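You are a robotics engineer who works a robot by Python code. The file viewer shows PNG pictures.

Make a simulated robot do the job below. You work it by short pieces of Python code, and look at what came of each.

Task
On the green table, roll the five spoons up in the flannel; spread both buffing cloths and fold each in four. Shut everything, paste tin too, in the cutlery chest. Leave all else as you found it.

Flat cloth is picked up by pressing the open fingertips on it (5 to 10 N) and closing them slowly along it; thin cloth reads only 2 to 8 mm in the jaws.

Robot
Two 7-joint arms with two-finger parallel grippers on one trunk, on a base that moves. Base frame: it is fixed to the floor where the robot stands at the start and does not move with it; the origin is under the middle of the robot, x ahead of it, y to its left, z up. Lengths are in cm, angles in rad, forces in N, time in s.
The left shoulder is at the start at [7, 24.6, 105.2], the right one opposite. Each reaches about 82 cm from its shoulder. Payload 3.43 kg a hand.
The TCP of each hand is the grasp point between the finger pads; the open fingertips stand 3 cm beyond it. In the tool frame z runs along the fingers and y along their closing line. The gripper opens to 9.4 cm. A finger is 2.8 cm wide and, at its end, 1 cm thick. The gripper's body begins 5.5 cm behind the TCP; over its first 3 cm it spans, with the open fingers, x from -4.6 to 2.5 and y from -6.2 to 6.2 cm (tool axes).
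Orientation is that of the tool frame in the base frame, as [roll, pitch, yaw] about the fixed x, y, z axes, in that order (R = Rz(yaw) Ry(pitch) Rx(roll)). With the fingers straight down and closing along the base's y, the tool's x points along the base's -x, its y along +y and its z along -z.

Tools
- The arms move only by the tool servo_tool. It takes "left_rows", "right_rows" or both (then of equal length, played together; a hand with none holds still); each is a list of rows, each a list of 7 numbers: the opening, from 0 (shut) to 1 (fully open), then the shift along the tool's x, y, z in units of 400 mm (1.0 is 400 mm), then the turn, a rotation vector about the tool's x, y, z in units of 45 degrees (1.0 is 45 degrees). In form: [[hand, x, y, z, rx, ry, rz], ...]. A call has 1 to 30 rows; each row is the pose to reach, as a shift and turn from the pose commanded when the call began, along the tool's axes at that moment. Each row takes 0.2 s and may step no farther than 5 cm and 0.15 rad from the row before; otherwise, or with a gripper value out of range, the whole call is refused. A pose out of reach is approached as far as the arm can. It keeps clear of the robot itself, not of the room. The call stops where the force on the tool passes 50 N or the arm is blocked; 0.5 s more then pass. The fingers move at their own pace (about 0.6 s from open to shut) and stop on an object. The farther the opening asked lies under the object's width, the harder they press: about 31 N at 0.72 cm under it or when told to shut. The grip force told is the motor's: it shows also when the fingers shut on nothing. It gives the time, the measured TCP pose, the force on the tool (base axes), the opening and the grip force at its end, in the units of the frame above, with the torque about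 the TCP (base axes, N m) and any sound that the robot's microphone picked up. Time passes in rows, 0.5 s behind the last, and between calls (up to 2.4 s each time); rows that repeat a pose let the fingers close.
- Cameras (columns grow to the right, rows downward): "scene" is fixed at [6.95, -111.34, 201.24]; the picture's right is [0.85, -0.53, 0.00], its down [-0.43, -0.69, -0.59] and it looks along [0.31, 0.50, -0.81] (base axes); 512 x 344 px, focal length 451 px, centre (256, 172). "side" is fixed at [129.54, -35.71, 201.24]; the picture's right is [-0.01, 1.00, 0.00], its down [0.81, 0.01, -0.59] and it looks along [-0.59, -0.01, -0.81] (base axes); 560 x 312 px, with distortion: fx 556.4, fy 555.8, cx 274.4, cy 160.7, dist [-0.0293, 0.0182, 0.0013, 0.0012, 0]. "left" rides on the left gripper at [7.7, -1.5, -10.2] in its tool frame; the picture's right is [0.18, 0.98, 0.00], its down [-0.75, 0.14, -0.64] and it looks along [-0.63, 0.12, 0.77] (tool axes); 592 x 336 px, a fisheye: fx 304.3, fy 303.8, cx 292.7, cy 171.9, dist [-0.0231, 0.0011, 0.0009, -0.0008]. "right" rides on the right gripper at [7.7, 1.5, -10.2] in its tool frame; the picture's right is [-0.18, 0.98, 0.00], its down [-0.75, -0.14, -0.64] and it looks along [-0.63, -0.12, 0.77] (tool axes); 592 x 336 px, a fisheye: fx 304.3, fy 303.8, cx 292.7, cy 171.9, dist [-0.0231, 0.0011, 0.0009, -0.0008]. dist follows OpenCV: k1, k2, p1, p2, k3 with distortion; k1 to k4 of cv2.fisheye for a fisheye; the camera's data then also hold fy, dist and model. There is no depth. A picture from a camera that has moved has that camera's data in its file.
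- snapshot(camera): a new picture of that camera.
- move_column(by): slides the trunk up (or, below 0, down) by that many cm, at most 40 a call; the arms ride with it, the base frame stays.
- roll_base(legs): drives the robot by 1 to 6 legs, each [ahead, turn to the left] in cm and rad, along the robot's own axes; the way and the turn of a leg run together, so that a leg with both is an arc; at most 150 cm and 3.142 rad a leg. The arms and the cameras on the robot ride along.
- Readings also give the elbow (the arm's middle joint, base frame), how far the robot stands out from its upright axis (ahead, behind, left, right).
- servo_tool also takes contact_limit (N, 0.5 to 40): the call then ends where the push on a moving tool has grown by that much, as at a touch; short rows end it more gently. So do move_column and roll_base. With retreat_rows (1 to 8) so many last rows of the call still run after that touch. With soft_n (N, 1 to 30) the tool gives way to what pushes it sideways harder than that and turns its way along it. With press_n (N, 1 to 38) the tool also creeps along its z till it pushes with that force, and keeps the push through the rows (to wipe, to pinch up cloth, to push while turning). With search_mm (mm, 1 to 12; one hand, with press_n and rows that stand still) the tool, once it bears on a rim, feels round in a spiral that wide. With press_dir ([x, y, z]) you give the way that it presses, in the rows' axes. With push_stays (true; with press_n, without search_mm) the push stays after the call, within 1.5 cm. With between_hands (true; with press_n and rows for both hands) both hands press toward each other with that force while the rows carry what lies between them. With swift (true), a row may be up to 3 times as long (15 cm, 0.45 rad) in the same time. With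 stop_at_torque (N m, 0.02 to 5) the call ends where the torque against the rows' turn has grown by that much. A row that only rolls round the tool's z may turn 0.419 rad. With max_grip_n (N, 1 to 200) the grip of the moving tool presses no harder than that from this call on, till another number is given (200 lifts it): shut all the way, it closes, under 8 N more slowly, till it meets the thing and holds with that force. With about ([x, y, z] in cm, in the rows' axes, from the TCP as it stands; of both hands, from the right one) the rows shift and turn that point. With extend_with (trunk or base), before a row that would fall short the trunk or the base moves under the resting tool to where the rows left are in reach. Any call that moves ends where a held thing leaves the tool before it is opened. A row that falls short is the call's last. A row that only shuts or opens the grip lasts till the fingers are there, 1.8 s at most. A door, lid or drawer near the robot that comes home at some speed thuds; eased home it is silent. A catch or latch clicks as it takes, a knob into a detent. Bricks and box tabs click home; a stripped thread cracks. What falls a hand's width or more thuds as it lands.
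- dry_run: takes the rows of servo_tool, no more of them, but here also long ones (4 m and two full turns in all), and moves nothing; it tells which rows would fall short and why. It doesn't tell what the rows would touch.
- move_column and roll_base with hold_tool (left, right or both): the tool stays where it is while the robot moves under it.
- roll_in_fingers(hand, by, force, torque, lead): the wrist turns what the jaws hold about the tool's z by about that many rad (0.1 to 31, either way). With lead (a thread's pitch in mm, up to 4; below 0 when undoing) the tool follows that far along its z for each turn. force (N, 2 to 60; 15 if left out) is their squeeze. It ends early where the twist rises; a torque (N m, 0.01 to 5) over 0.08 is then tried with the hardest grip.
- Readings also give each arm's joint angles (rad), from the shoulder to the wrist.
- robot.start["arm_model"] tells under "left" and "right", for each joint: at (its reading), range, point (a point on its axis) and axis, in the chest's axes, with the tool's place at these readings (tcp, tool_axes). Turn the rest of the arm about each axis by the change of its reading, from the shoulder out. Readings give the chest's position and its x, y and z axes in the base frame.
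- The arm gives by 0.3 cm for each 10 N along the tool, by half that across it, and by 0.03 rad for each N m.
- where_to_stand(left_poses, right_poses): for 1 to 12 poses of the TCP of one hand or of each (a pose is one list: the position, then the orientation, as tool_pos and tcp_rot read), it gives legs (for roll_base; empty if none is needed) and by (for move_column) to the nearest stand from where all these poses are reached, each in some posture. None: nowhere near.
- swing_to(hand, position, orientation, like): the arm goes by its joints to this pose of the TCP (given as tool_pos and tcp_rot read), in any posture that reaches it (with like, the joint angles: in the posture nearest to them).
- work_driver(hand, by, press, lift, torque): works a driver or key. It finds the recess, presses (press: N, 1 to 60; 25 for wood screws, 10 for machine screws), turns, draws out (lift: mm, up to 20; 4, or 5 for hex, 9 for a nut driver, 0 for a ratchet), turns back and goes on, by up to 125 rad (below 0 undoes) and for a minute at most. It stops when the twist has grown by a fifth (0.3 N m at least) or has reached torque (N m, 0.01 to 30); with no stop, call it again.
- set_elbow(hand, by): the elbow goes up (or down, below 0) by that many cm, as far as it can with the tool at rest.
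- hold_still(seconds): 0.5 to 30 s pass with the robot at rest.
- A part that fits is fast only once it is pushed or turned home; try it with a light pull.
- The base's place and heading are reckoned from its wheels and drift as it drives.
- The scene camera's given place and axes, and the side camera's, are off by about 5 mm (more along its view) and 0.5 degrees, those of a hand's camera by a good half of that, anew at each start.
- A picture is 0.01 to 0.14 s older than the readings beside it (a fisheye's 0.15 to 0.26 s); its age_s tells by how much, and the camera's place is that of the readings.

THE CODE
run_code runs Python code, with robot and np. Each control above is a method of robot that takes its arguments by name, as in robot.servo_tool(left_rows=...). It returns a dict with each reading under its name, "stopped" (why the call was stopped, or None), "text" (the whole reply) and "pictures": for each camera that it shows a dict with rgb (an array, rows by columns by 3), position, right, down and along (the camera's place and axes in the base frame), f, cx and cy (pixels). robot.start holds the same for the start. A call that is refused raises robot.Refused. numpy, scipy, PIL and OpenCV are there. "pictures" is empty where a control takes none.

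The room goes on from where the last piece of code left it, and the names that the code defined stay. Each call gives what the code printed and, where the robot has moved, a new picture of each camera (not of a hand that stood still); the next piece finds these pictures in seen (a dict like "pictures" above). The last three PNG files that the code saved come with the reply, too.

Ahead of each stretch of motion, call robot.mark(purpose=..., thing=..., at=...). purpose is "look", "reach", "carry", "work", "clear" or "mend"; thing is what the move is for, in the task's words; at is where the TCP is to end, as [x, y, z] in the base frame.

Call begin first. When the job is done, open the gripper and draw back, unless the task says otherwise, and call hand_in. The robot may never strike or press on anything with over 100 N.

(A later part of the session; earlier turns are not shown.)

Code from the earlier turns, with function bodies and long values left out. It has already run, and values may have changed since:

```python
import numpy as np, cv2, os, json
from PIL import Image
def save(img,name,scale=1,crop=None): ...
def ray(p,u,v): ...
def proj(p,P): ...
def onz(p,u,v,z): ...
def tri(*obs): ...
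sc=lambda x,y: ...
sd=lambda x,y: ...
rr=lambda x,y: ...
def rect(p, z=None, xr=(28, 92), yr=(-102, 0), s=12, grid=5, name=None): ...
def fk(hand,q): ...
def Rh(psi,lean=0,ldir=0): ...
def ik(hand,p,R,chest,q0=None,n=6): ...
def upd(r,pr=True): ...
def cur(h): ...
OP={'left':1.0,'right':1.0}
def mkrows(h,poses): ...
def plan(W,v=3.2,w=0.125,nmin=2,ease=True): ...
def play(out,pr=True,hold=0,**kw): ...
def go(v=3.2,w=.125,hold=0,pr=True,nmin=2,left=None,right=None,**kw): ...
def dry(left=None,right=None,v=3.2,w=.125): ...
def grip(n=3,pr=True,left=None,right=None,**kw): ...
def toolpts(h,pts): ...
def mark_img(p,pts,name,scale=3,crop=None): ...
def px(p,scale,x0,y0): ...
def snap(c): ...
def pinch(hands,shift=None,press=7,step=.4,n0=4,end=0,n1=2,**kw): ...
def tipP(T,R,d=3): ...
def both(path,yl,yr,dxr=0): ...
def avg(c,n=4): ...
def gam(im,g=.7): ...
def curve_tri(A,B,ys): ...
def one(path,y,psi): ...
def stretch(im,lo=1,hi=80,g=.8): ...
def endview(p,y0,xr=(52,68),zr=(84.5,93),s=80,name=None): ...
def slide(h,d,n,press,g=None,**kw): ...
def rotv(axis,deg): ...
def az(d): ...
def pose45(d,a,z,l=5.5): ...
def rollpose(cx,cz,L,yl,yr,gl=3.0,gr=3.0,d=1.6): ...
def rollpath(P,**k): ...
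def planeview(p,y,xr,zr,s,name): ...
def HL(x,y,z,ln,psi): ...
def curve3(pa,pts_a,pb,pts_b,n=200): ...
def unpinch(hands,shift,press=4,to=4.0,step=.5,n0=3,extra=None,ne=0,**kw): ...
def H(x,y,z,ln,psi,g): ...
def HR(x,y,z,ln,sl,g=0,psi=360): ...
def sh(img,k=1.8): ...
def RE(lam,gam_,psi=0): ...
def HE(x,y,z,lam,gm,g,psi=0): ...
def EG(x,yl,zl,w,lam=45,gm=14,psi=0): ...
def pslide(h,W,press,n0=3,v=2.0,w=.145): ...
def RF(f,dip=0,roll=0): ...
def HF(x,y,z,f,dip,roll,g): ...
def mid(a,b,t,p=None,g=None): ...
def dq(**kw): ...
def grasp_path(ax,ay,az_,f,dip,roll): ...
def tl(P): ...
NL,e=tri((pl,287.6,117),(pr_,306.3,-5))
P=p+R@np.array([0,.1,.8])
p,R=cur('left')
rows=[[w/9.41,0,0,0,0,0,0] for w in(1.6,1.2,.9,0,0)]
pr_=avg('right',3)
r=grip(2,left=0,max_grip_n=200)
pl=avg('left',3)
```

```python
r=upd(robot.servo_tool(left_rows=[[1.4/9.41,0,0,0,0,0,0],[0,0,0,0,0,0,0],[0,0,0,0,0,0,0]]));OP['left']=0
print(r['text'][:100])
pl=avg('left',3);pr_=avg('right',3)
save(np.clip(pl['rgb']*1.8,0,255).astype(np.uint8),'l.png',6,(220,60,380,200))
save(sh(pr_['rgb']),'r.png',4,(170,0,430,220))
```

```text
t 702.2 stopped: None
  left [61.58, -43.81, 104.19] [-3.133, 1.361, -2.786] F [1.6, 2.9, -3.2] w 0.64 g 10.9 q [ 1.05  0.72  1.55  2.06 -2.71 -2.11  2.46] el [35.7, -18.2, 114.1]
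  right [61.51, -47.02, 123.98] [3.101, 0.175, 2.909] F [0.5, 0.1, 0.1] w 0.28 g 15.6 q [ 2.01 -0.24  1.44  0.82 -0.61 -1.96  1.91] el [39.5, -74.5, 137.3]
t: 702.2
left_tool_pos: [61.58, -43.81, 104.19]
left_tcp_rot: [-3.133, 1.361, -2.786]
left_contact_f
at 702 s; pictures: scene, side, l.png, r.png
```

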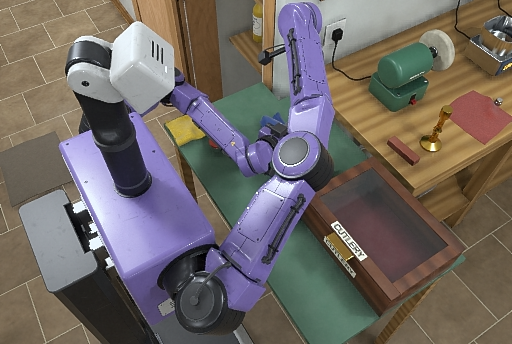

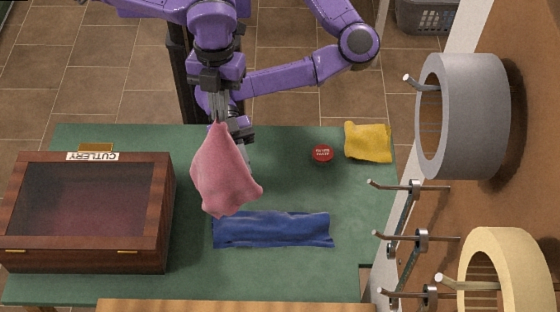

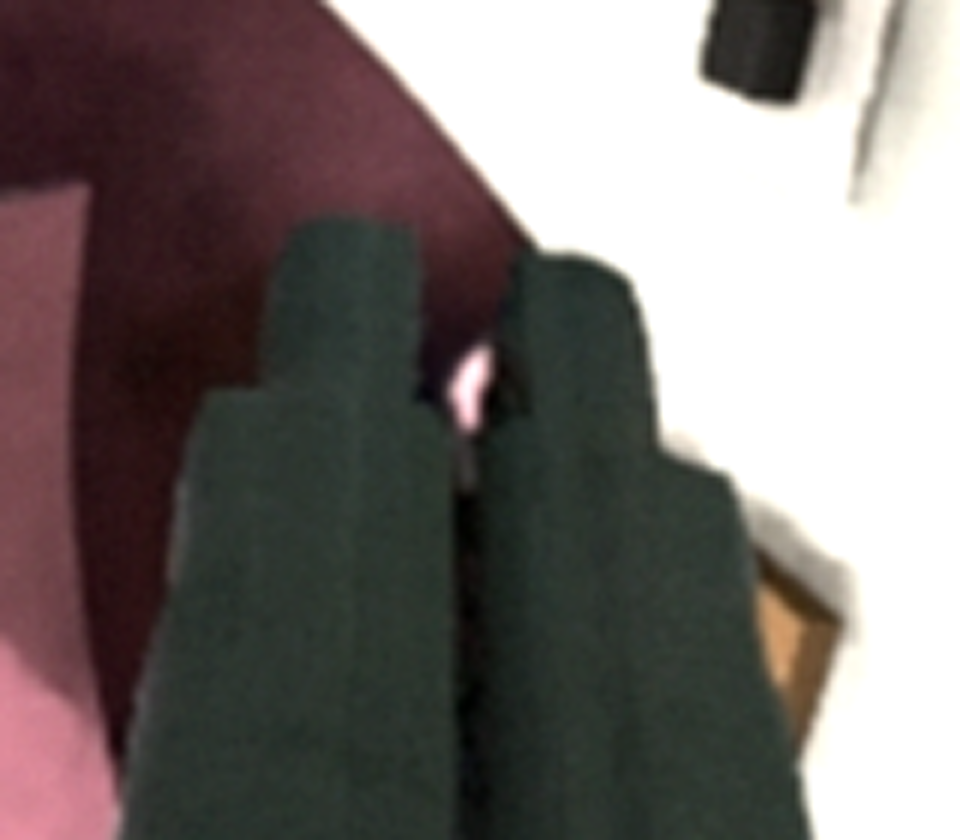

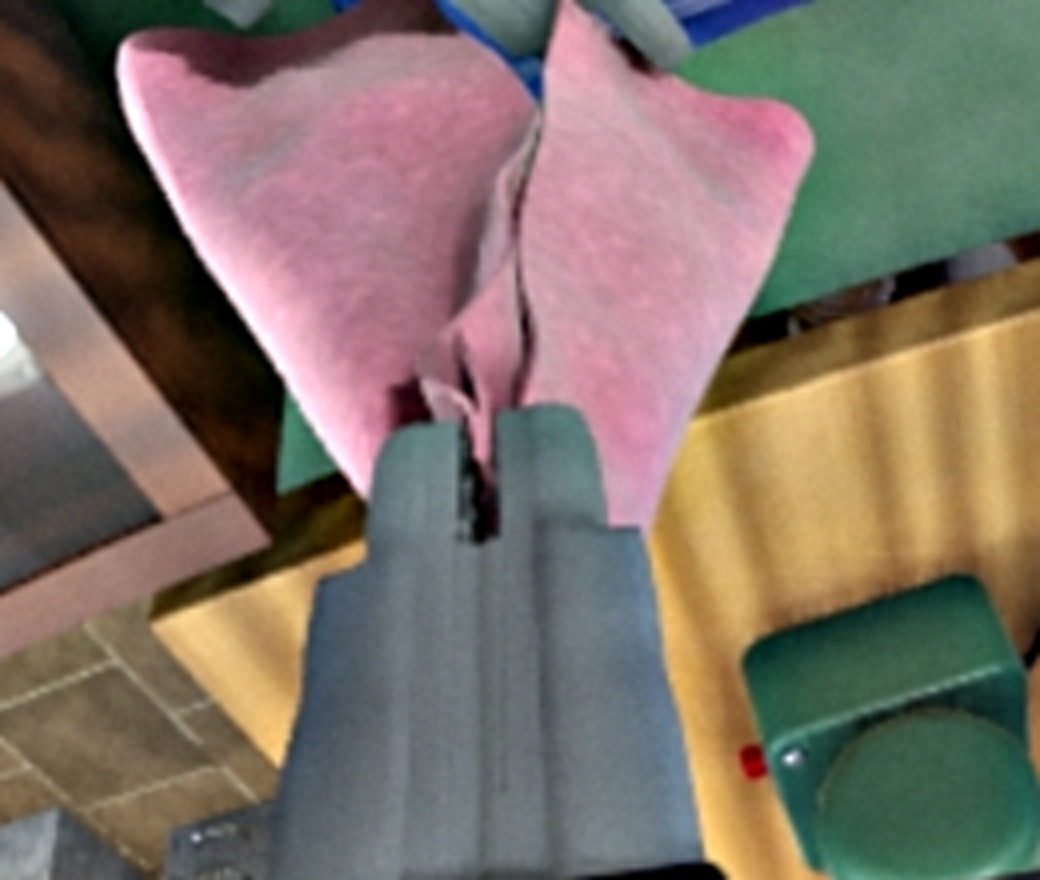

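```python
robot.mark(purpose='work',thing='pink buffing cloth',at=[61.5,-32.5,115])
g=(*cur('left'),0);r1=(*cur('right'),0)
hl=H(63,-32.5,113,-30,90,0);hr=H(63,-50.8,112.5,-30,270,0)
WL=[mid(g,hl,.5,[64.5,-36,107]),hl];WR=[mid(r1,hr,.5,[63,-48.7,118]),hr]
t=dq(left=WL,right=WR);print(t)
o=plan({'left':WL,'right':WR},3.2,.1)
print([round(float(np.linalg.norm((a[0]+3*a[1][:,2])-(b[0]+3*b[1][:,2]))),1) for a,b in zip(o['left'],o['right'])])
if 'every row is in reach' in t:
    go(left=WL,right=WR,w=.1,hold=3)
    ps=avg('side',4); pl=avg('left',3); pr_=avg('right',3); pc=avg('scene',4)
    a=cv2.resize(sh(ps['rgb'])[80:260,170:330],None,fx=6,fy=6,interpolation=cv2.INTER_CUBIC)
    b=cv2.resize(sh(pc['rgb'])[40:220,220:360],None,fx=6,fy=6,interpolation=cv2.INTER_CUBIC)
    Image.fromarray(np.hstack([a,b])).save('a.png')
```

```text
every row is in reach
[18.0, 17.9, 17.7, 17.5, 17.4, 17.3, 17.2, 17.1, 17.0, 16.9, 16.8, 16.8, 16.7, 16.7, 16.8, 17.0, 17.2, 17.4, 17.8, 18.1, 18.3]
t 707.3 stopped: None
  left [61.42, -32.44, 115.6] [2.62, 0.0, 1.574] F [0.4, 0.8, -1.2] w 0.64 g 10.1 q [ 1.98  1.19  1.3   2.05 -1.36 -1.5  -0.21] el [27.9, -9.1, 130.7]
  right [61.47, -50.82, 115.13] [-2.623, 0.0, -1.573] F [1.0, 0.9, 0.7] w 0.28 g 15.4 q [ 1.75  0.06  1.54  1.47 -1.35 -1.79  0.4 ] el [43.1, -83.2, 131.1]
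at 708 s; pictures: scene, right, left, side, a.png
```

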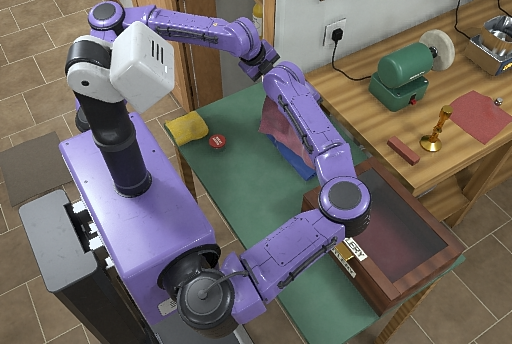

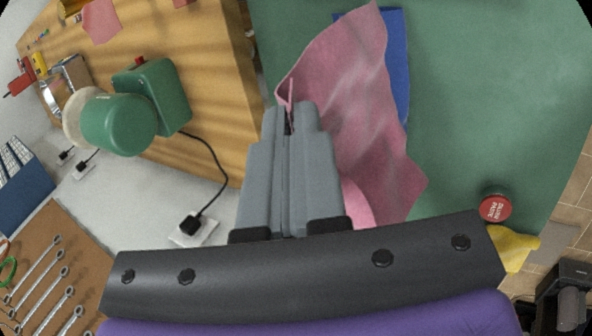

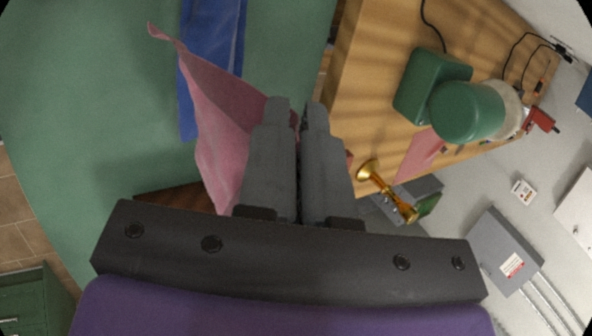

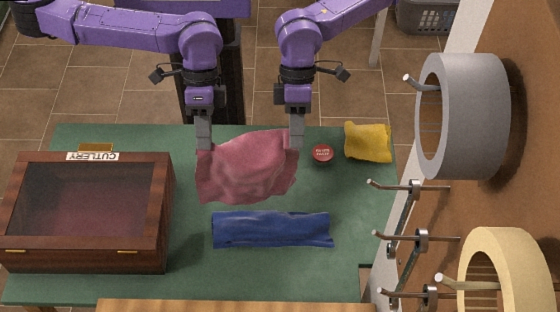

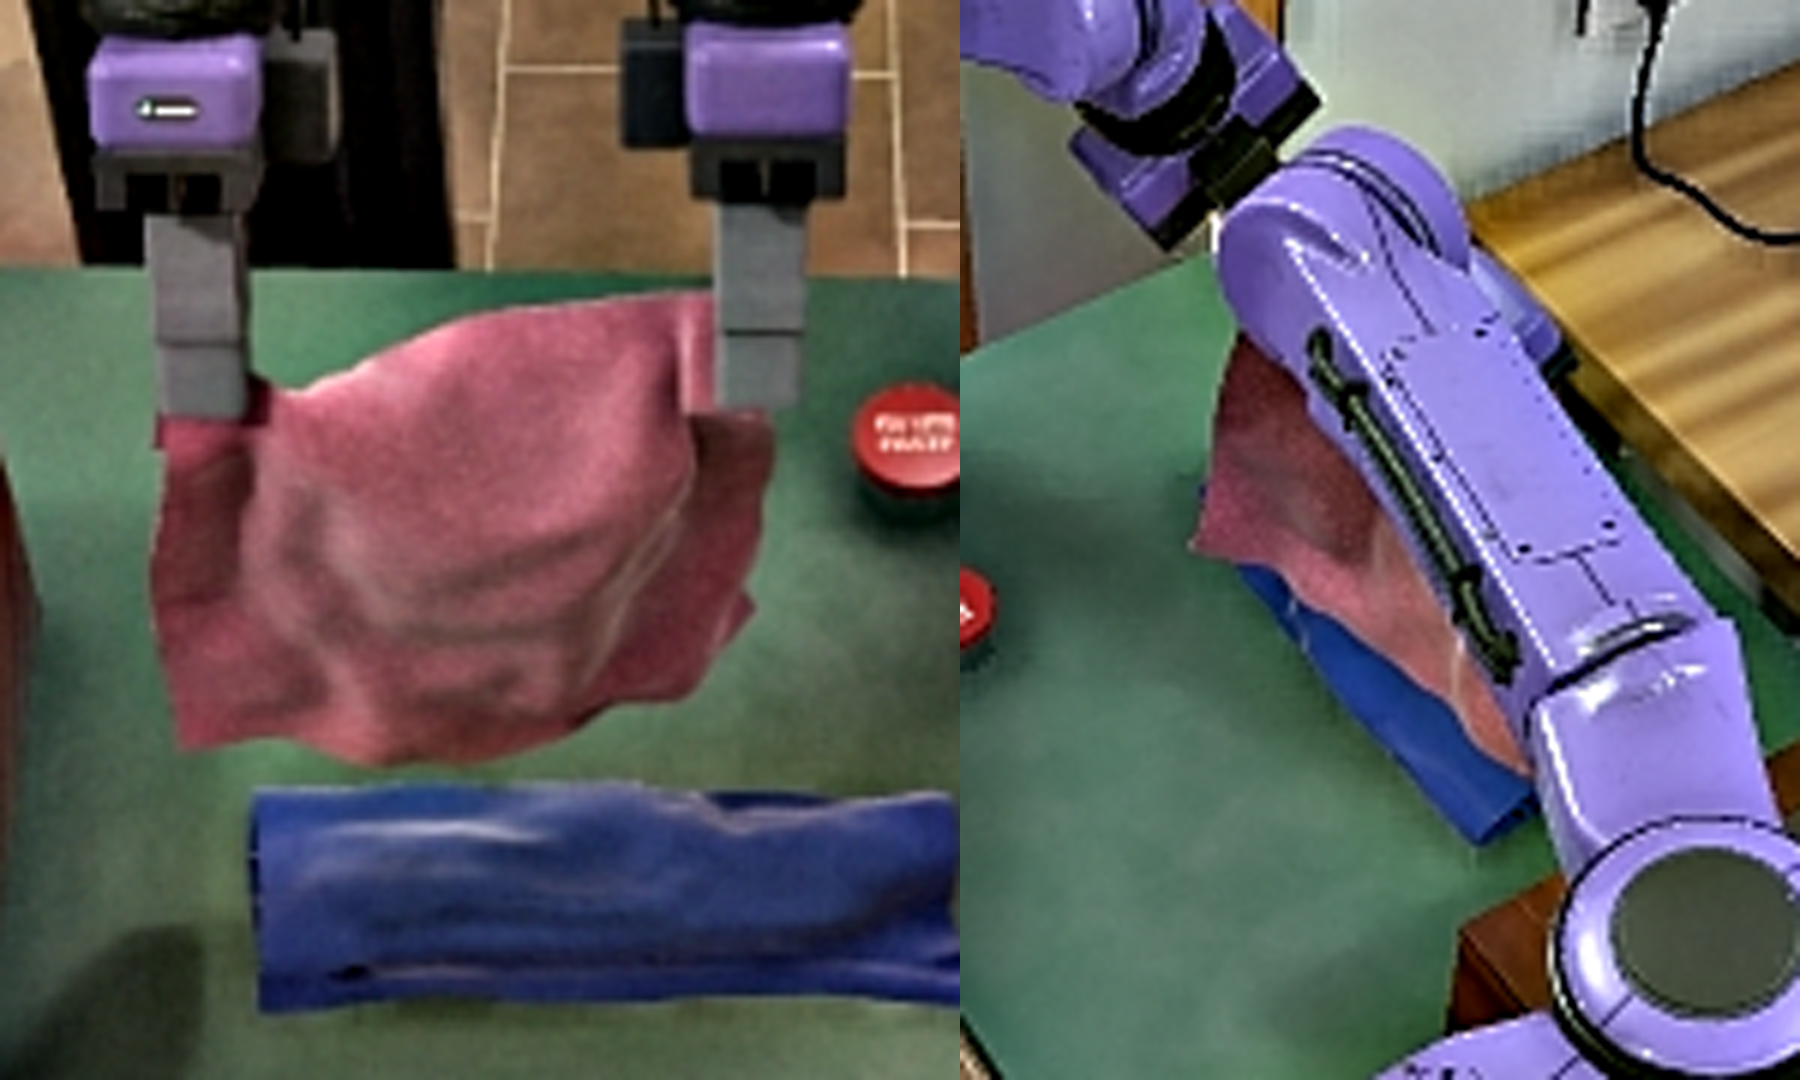

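```python
save(sh(pr_['rgb']),'r.png',5,(240,0,460,240))
save(sh(pl['rgb']),'l.png',5,(130,0,370,230))
print('D',tri((ps,295.4,180.9),(pl,149.5,22),(pr_,427,183),(pc,258,130.8)))
print('FR',tri((ps,199.6,204.6),(pr_,376,0)))
```

```text
D (array([ 57.56, -31.66,  93.7 ]), [0.26, 0.39, 0.28, 0.45])
FR (array([ 63.81, -53.65,  93.11]), [0.02, 0.02])
at 708 s; pictures: r.png, l.png
```

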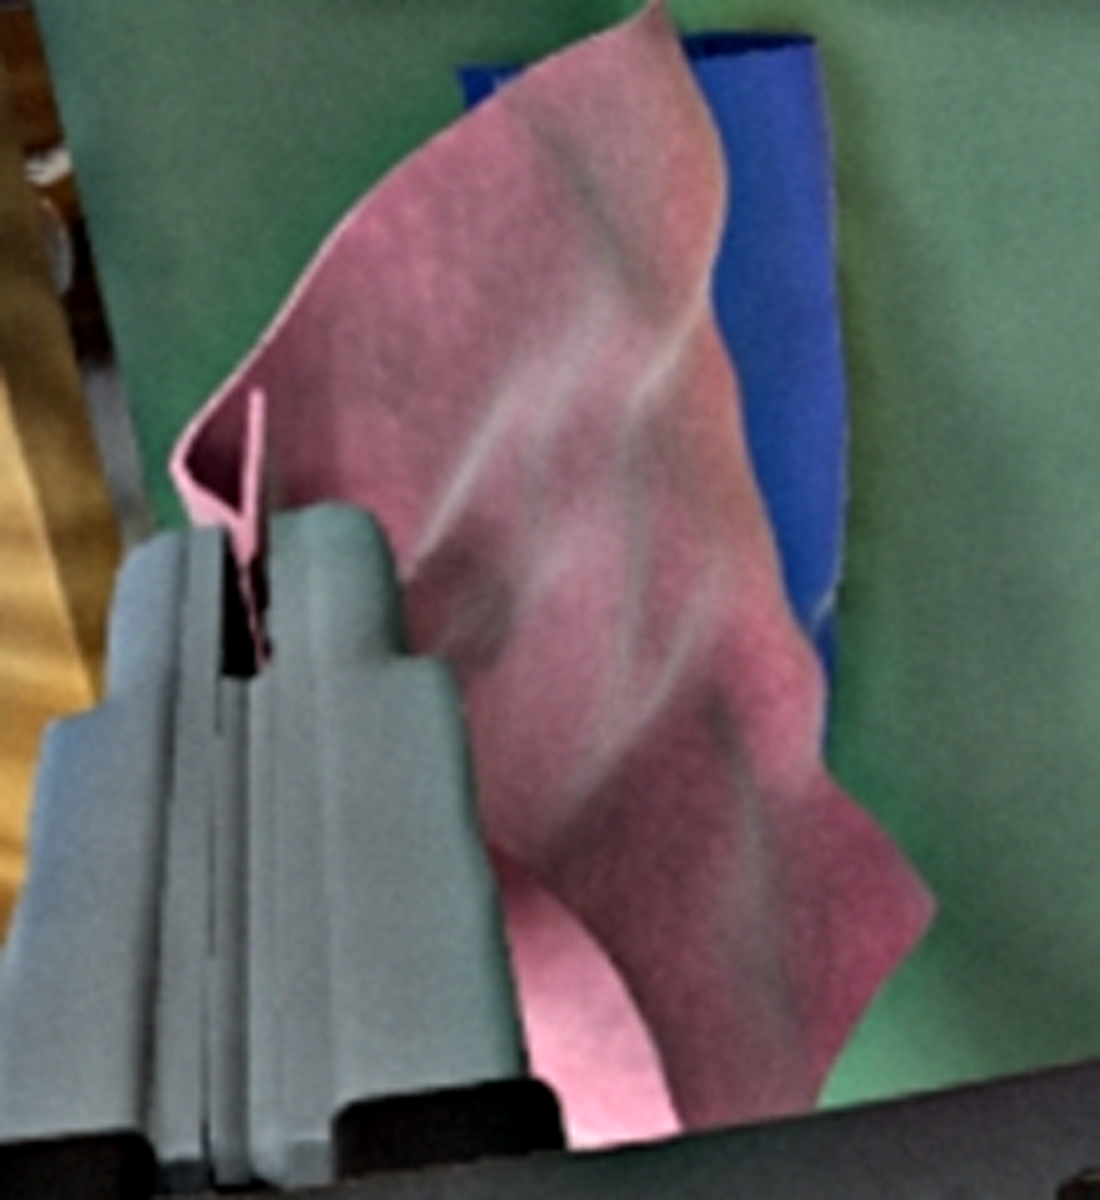

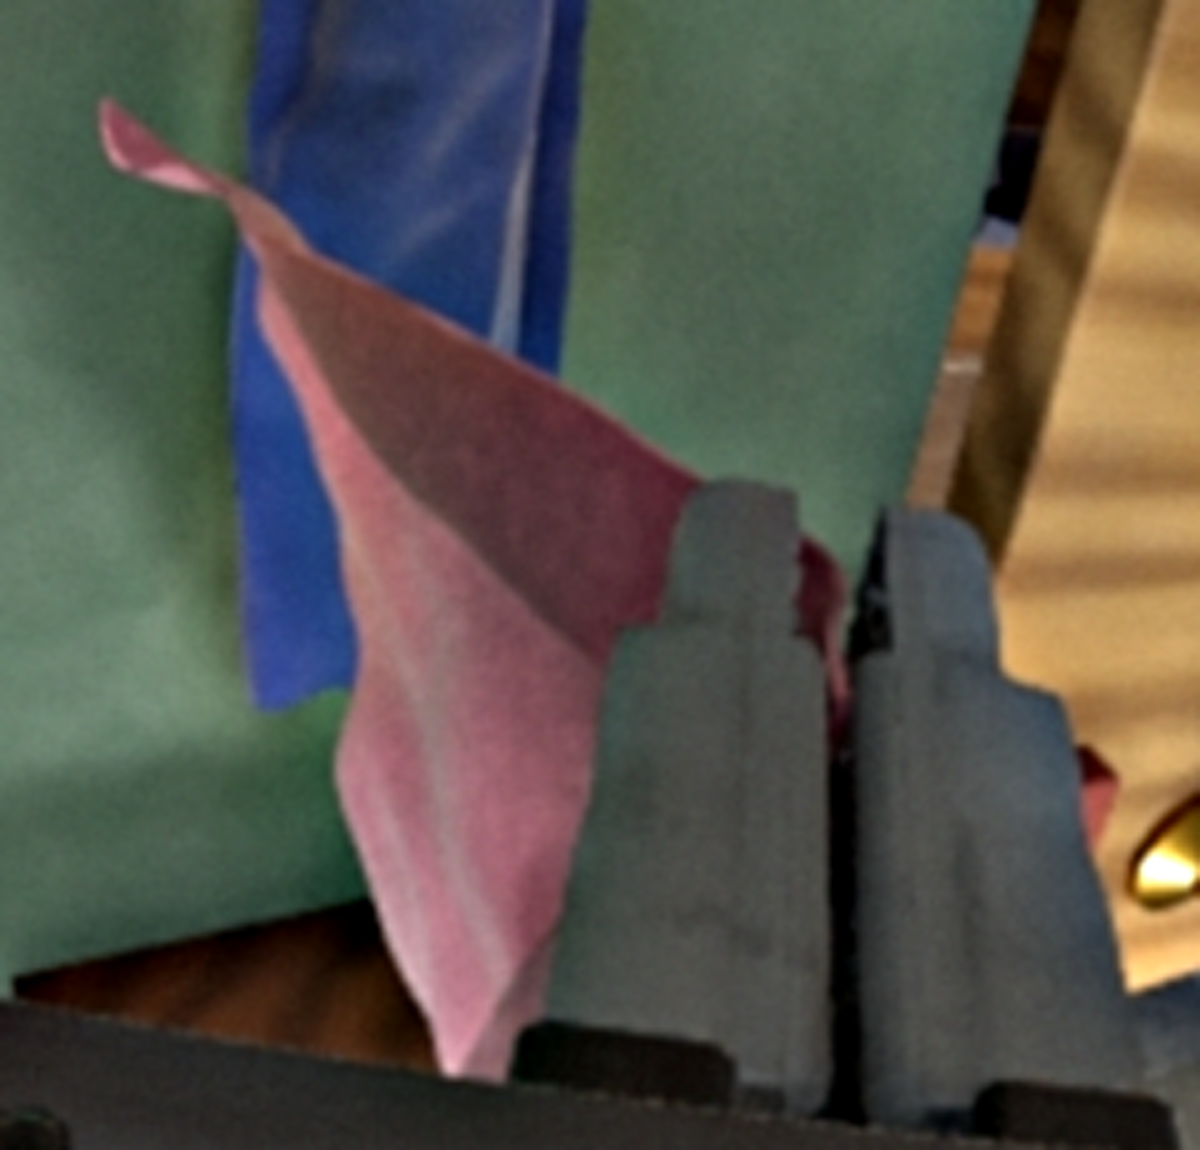

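```python
robot.mark(purpose='work',thing='pink buffing cloth',at=[41,-31,90])
path=[(70,112,-40),(75,107.8,-45),(65,105,-38),(56.5,97,-24),(48,90.3,-12),(41,87.1,-4)]
WL=[H(x,-31.6 if i==0 else -31.0,z,ln,90,0) for i,(x,z,ln) in enumerate(path)]
WR=[H(x,-51.3,z,ln,270,0) for x,z,ln in path]
t=dq(left=WL,right=WR);print(t)
if 'every row is in reach' in t:
    go(left=WL,right=WR,v=2.8,hold=1)
    ps=avg('side',5); pl=avg('left',3); pr_=avg('right',3); pc=avg('scene',4)
    a=rect(ps,86.2,(32,74),(-62,-20),20,2);b=rect(pc,86.2,(32,74),(-62,-20),20,2)
    Image.fromarray(np.hstack([sh(a),sh(b)])).save('a.png')
    a=rect(pl,86.2,(32,74),(-62,-20),20,2);b=rect(pr_,86.2,(32,74),(-62,-20),20,2)
    Image.fromarray(np.hstack([sh(a),sh(b)])).save('b.png')
```

```text
every row is in reach
t 712.4 stopped: None
  left [40.95, -31.07, 90.1] [3.068, 0.002, 1.574] F [-0.1, 0.0, -0.2] w 0.64 g 10.3 q [ 1.58  1.41  0.94  2.34 -1.74 -1.3  -0.13] el [22.3, -6.6, 124.3]
  right [40.82, -51.36, 90.11] [-3.07, 0.002, -1.566] F [0.5, 0.2, 0.3] w 0.28 g 15.4 q [ 1.32  0.08  1.28  1.76 -1.48 -1.6   0.67] el [42.5, -83.6, 118.0]
at 712 s; pictures: scene, right, left, side, a.png, b.png
```

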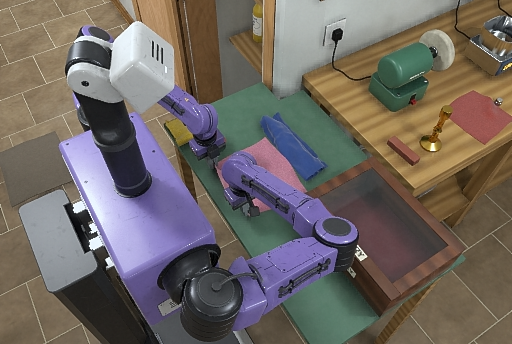

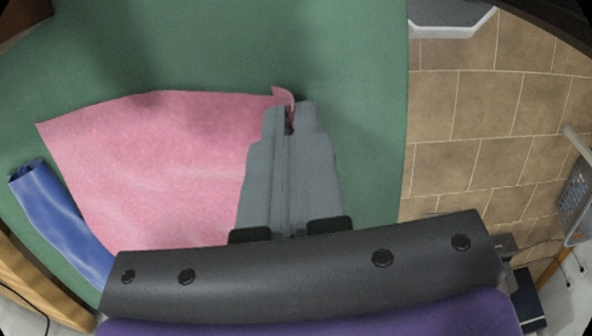

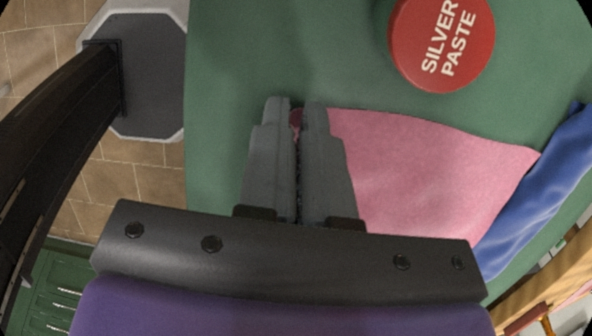

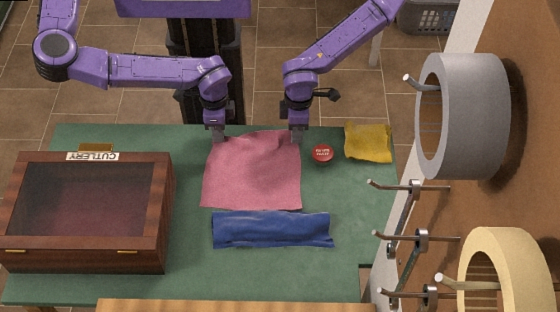

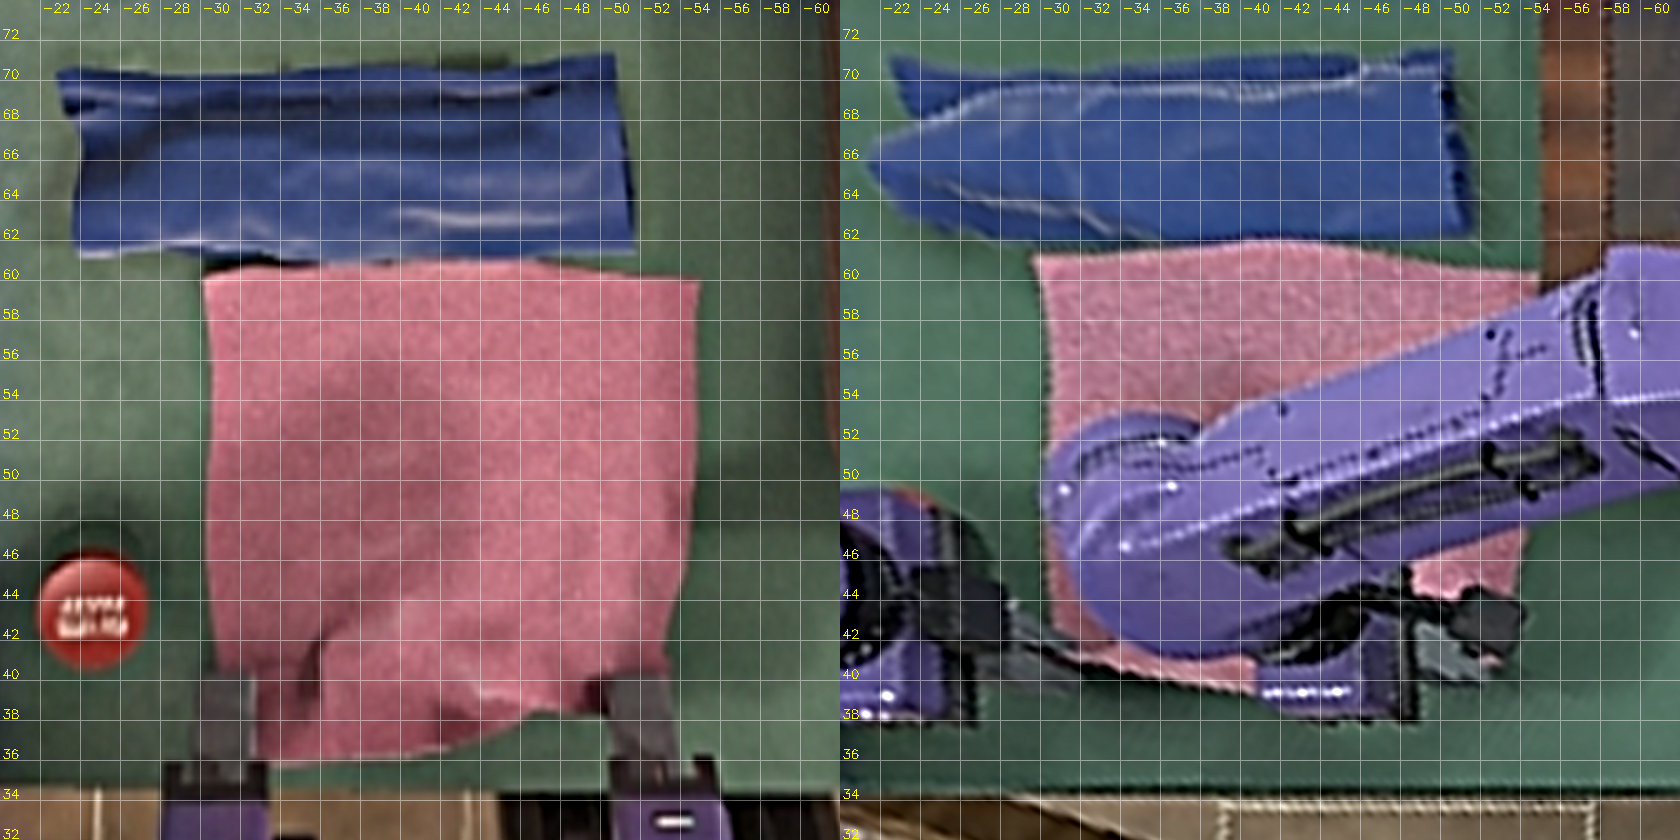

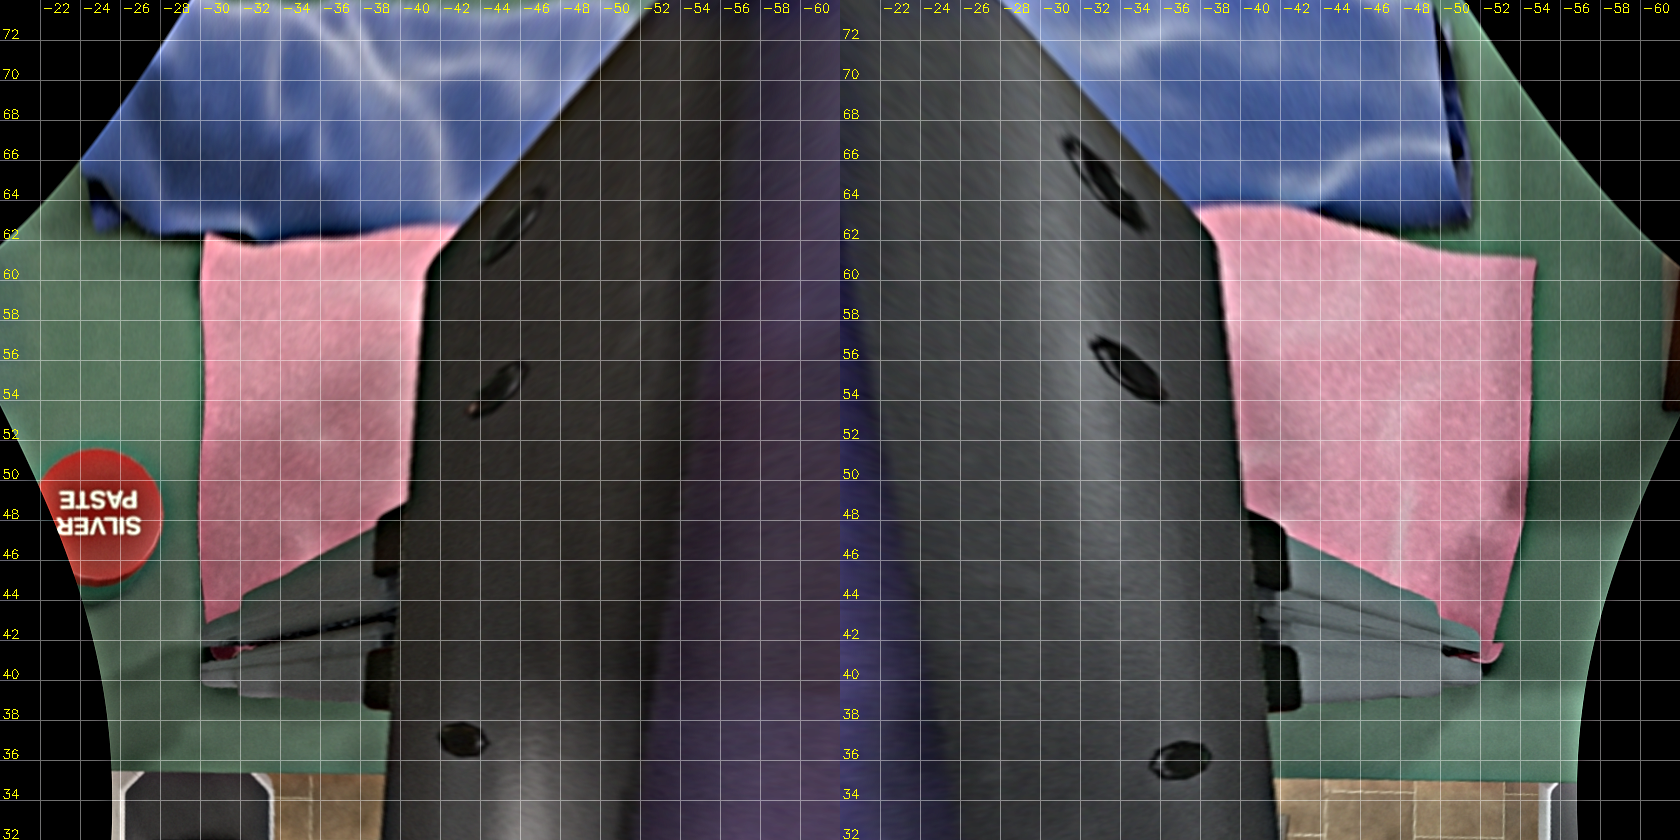

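```python
save(sh(ps['rgb']),'s.png',12,(195,115,310,175))
save(sh(pr_['rgb']),'r.png',9,(230,70,350,170))
save(sh(pl['rgb']),'l.png',9,(240,80,360,180))
```

```text
at 712 s; pictures: s.png, r.png, l.png
```

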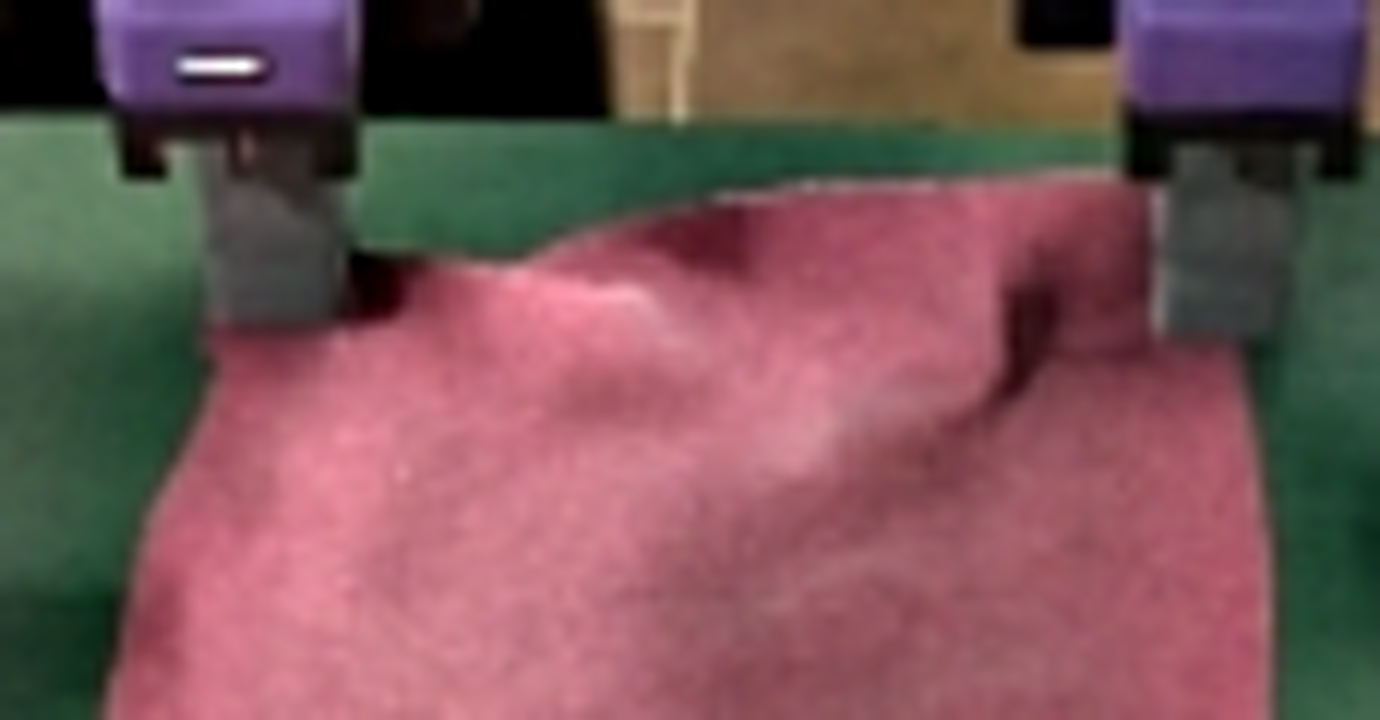

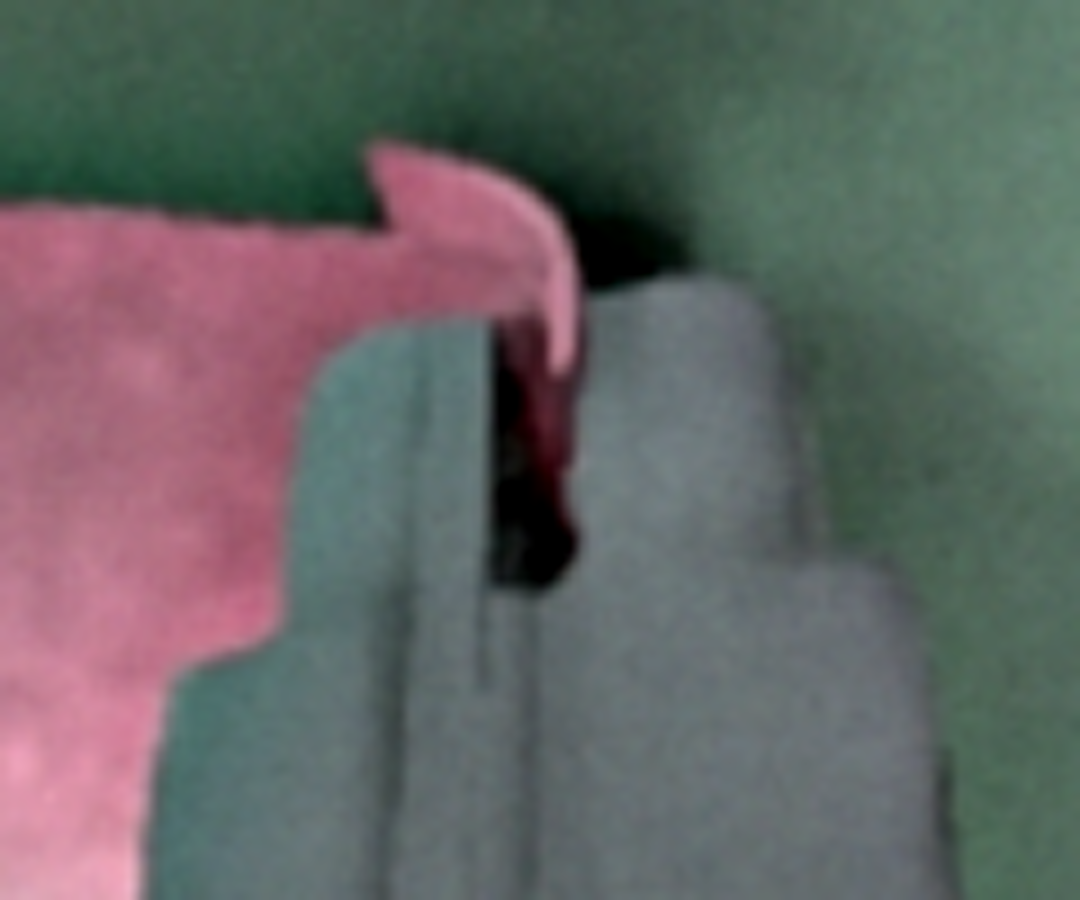

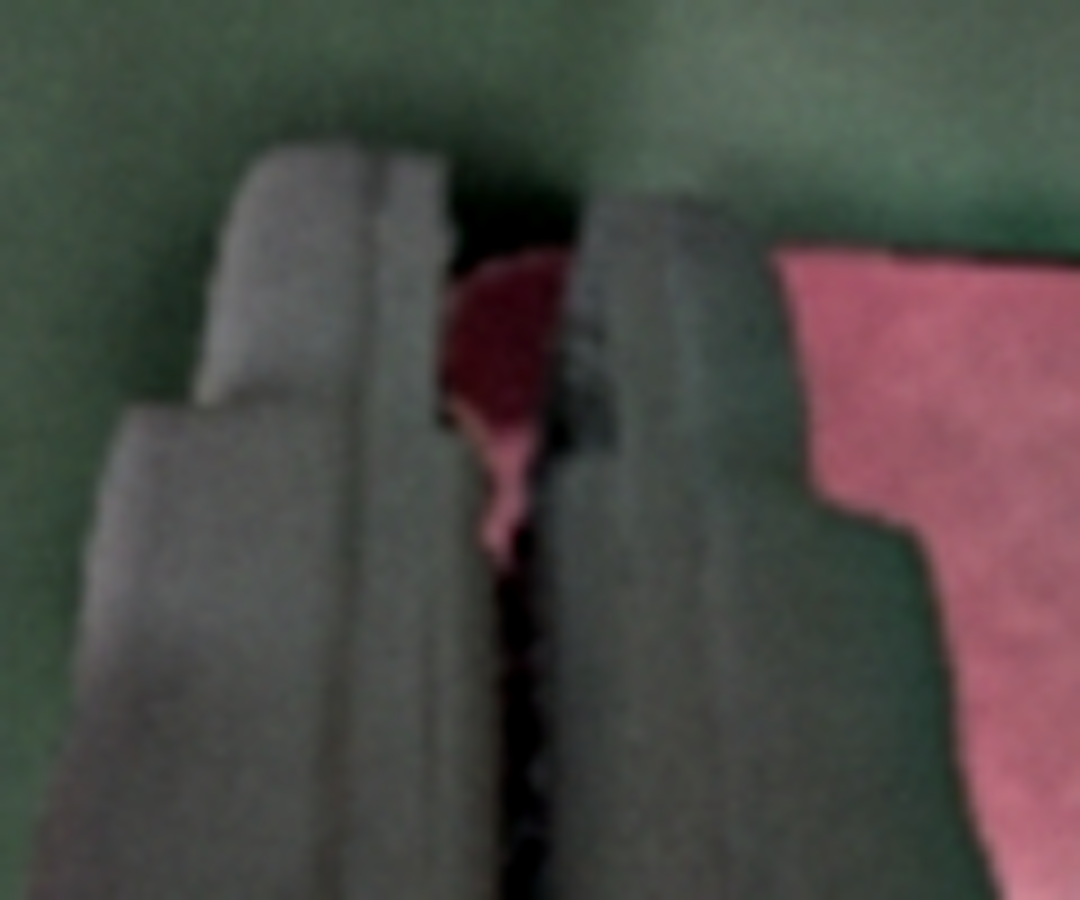

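```python
robot.mark(purpose='work',thing='pink buffing cloth',at=[40.5,-53,89.3])
WL=[H(40.6,-31,87.0,-4,90,0),H(40.4,-30.9,86.85,-4,90,0),H(40.4,-30.9,86.8,-4,90,0)]
WR=[H(40.4,-52.4,87.9,18,270,0),H(40.4,-52.9,86.75,11,270,0),H(40.6,-53.0,86.3,0,270,0)]
t=dq(left=WL,right=WR);print(t)
if 'every row is in reach' in t:
    go(left=WL,right=WR,v=1.5)
    pr0=avg('right',2);save(sh(pr0['rgb']),'r0.png',6,(220,60,380,180))
    robot.mark(purpose='clear',thing='pink buffing cloth',at=[38.8,-52.5,92])
    r=unpinch(['right'],{'right':[-1.8,0,0]},press=4,to=4.2)
    pr0=avg('right',2);save(sh(pr0['rgb']),'r1.png',6,(220,60,380,180))
```

```text
every row is in reach
t 714.6 stopped: None
  left [40.09, -30.95, 89.71] [3.072, 0.003, 1.567] F [-0.1, -2.6, -0.5] w 0.64 g 9.8 q [ 1.57  1.42  0.92  2.35 -1.77 -1.28 -0.14] el [21.7, -6.5, 124.3]
  right [40.56, -52.9, 89.3] [3.138, 0.005, -1.573] F [0.4, 2.6, 0.8] w 0.28 g 15.8 q [ 1.3   0.13  1.29  1.77 -1.44 -1.57  0.6 ] el [42.2, -85.3, 117.4]
t 717.0 stopped: None
  left [40.13, -30.87, 89.72] [3.072, 0.002, 1.566] F [-0.1, -0.9, 0.0] w 0.64 g 10.6 q [ 1.57  1.43  0.92  2.35 -1.77 -1.28 -0.14] el [21.7, -6.5, 124.3]
  right [38.76, -52.96, 89.17] [-3.14, 0.002, -1.576] F [2.0, 1.1, 3.2] w 4.12 g 0.0 q [ 1.31  0.12  1.26  1.82 -1.46 -1.56  0.66] el [42.3, -85.0, 117.59]
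at 717 s; pictures: scene, right, left, side, r0.png, r1.png
```

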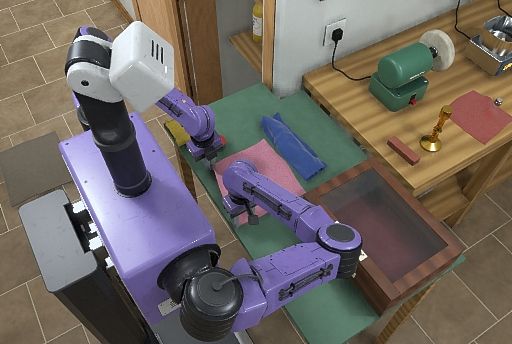

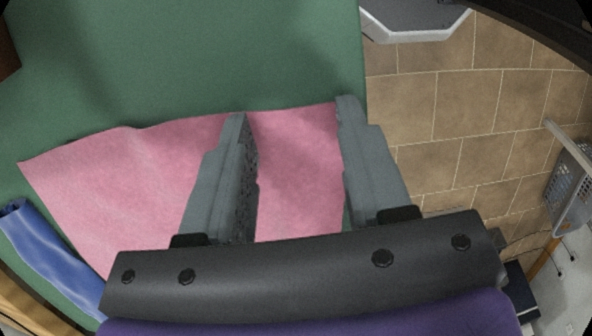

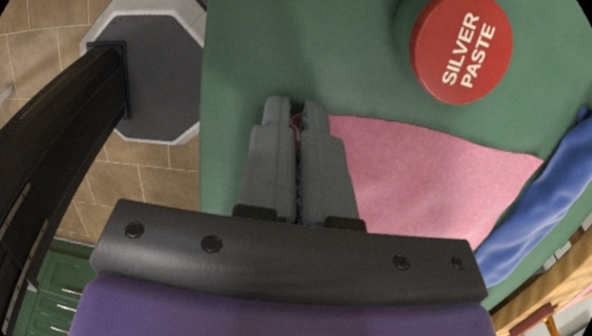

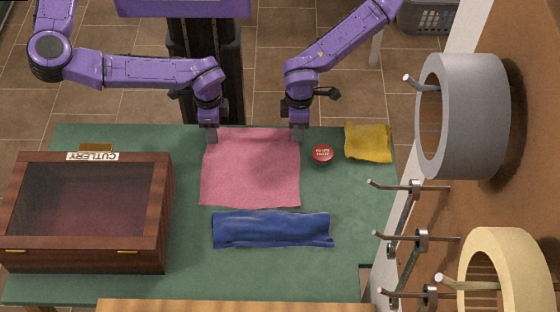

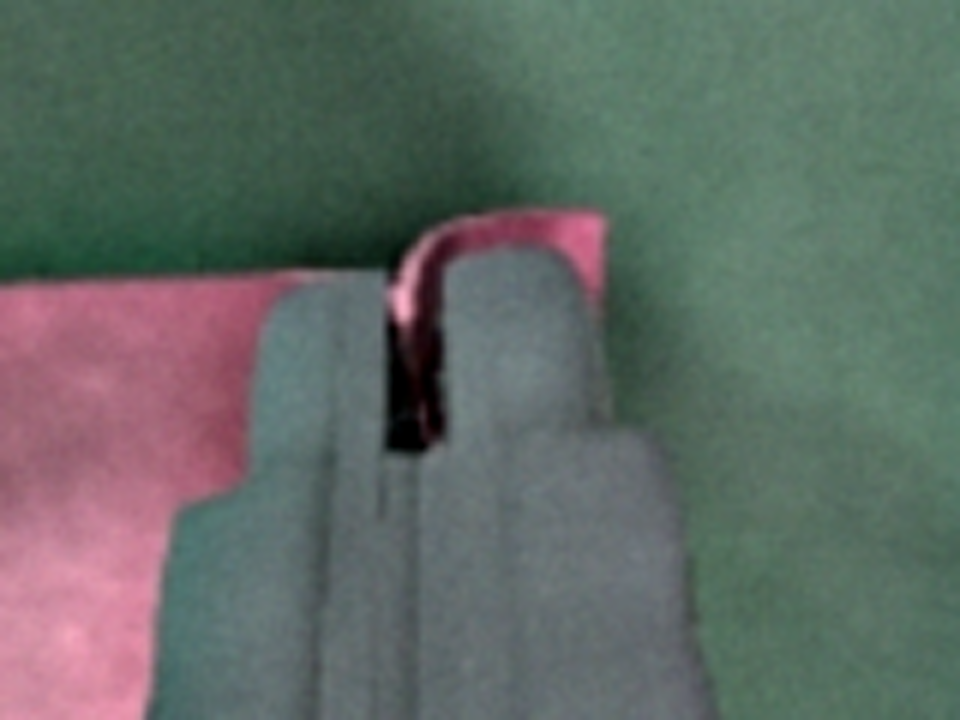

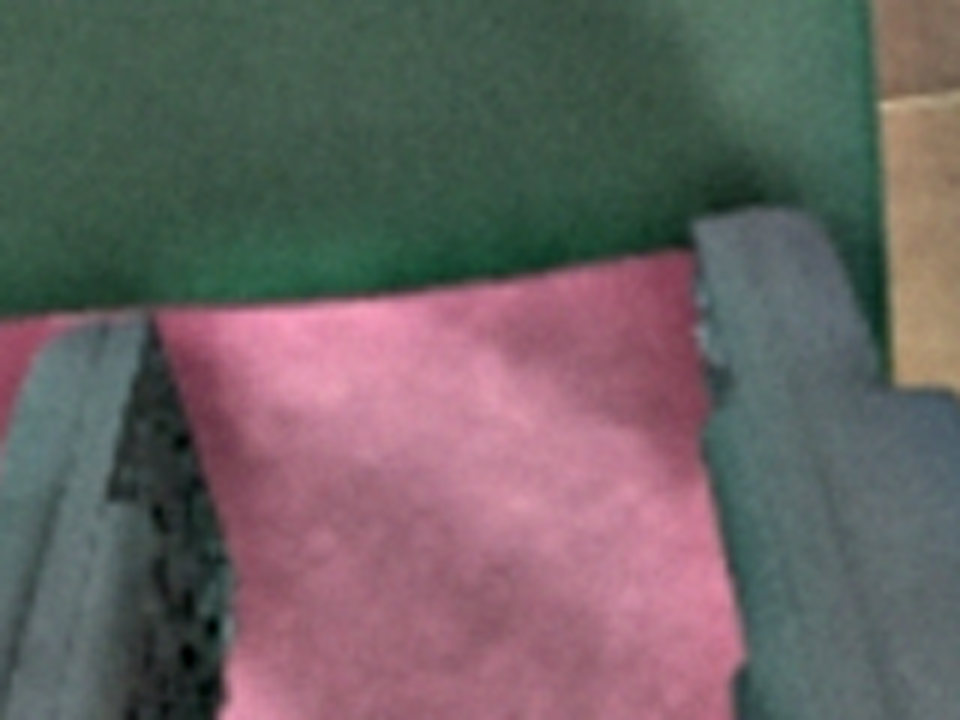

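```python
WL=[H(39.5,-31.0,86.75,-3,90,2.0),H(38.1,-31.2,86.75,0,90,4.6),H(38.1,-31.8,89.5,0,90,4.6)]
WR=[H(38.75,-52.95,86.6,0,270,4.2),H(38.75,-52.95,87.6,0,270,4.4),H(38.75,-52.9,89.5,0,270,4.6)]
t=dq(left=WL,right=WR);print(t)
if 'every row is in reach' in t:
    go(left=WL,right=WR,v=1.0,hold=3)
    ps=avg('side',5); pl=avg('left',3); pr_=avg('right',3)
    rect(ps,86.2,(32,66),(-60,-24),28,2,'a.png')
    a=rect(pl,86.2,(32,66),(-50,-24),28,2);b=rect(pr_,86.2,(32,66),(-60,-34),28,2)
    Image.fromarray(np.hstack([sh(a),sh(b)])).save('b.png')
```

```text
every row is in reach
t 721.5 stopped: None
  left [38.11, -31.85, 92.51] [3.14, -0.002, 1.574] F [-0.7, 0.3, -0.9] w 4.6 g 0.1 q [ 1.64  1.46  0.94  2.44 -1.61 -1.43 -0.09] el [20.8, -6.3, 124.6]
  right [38.72, -52.93, 92.38] [3.136, -0.007, -1.566] F [0.1, 0.3, 0.0] w 4.44 g 0.1 q [ 1.37  0.13  1.3   1.86 -1.36 -1.62  0.69] el [42.8, -85.1, 119.5]
at 722 s; pictures: scene, right, left, side, a.png, b.png
```

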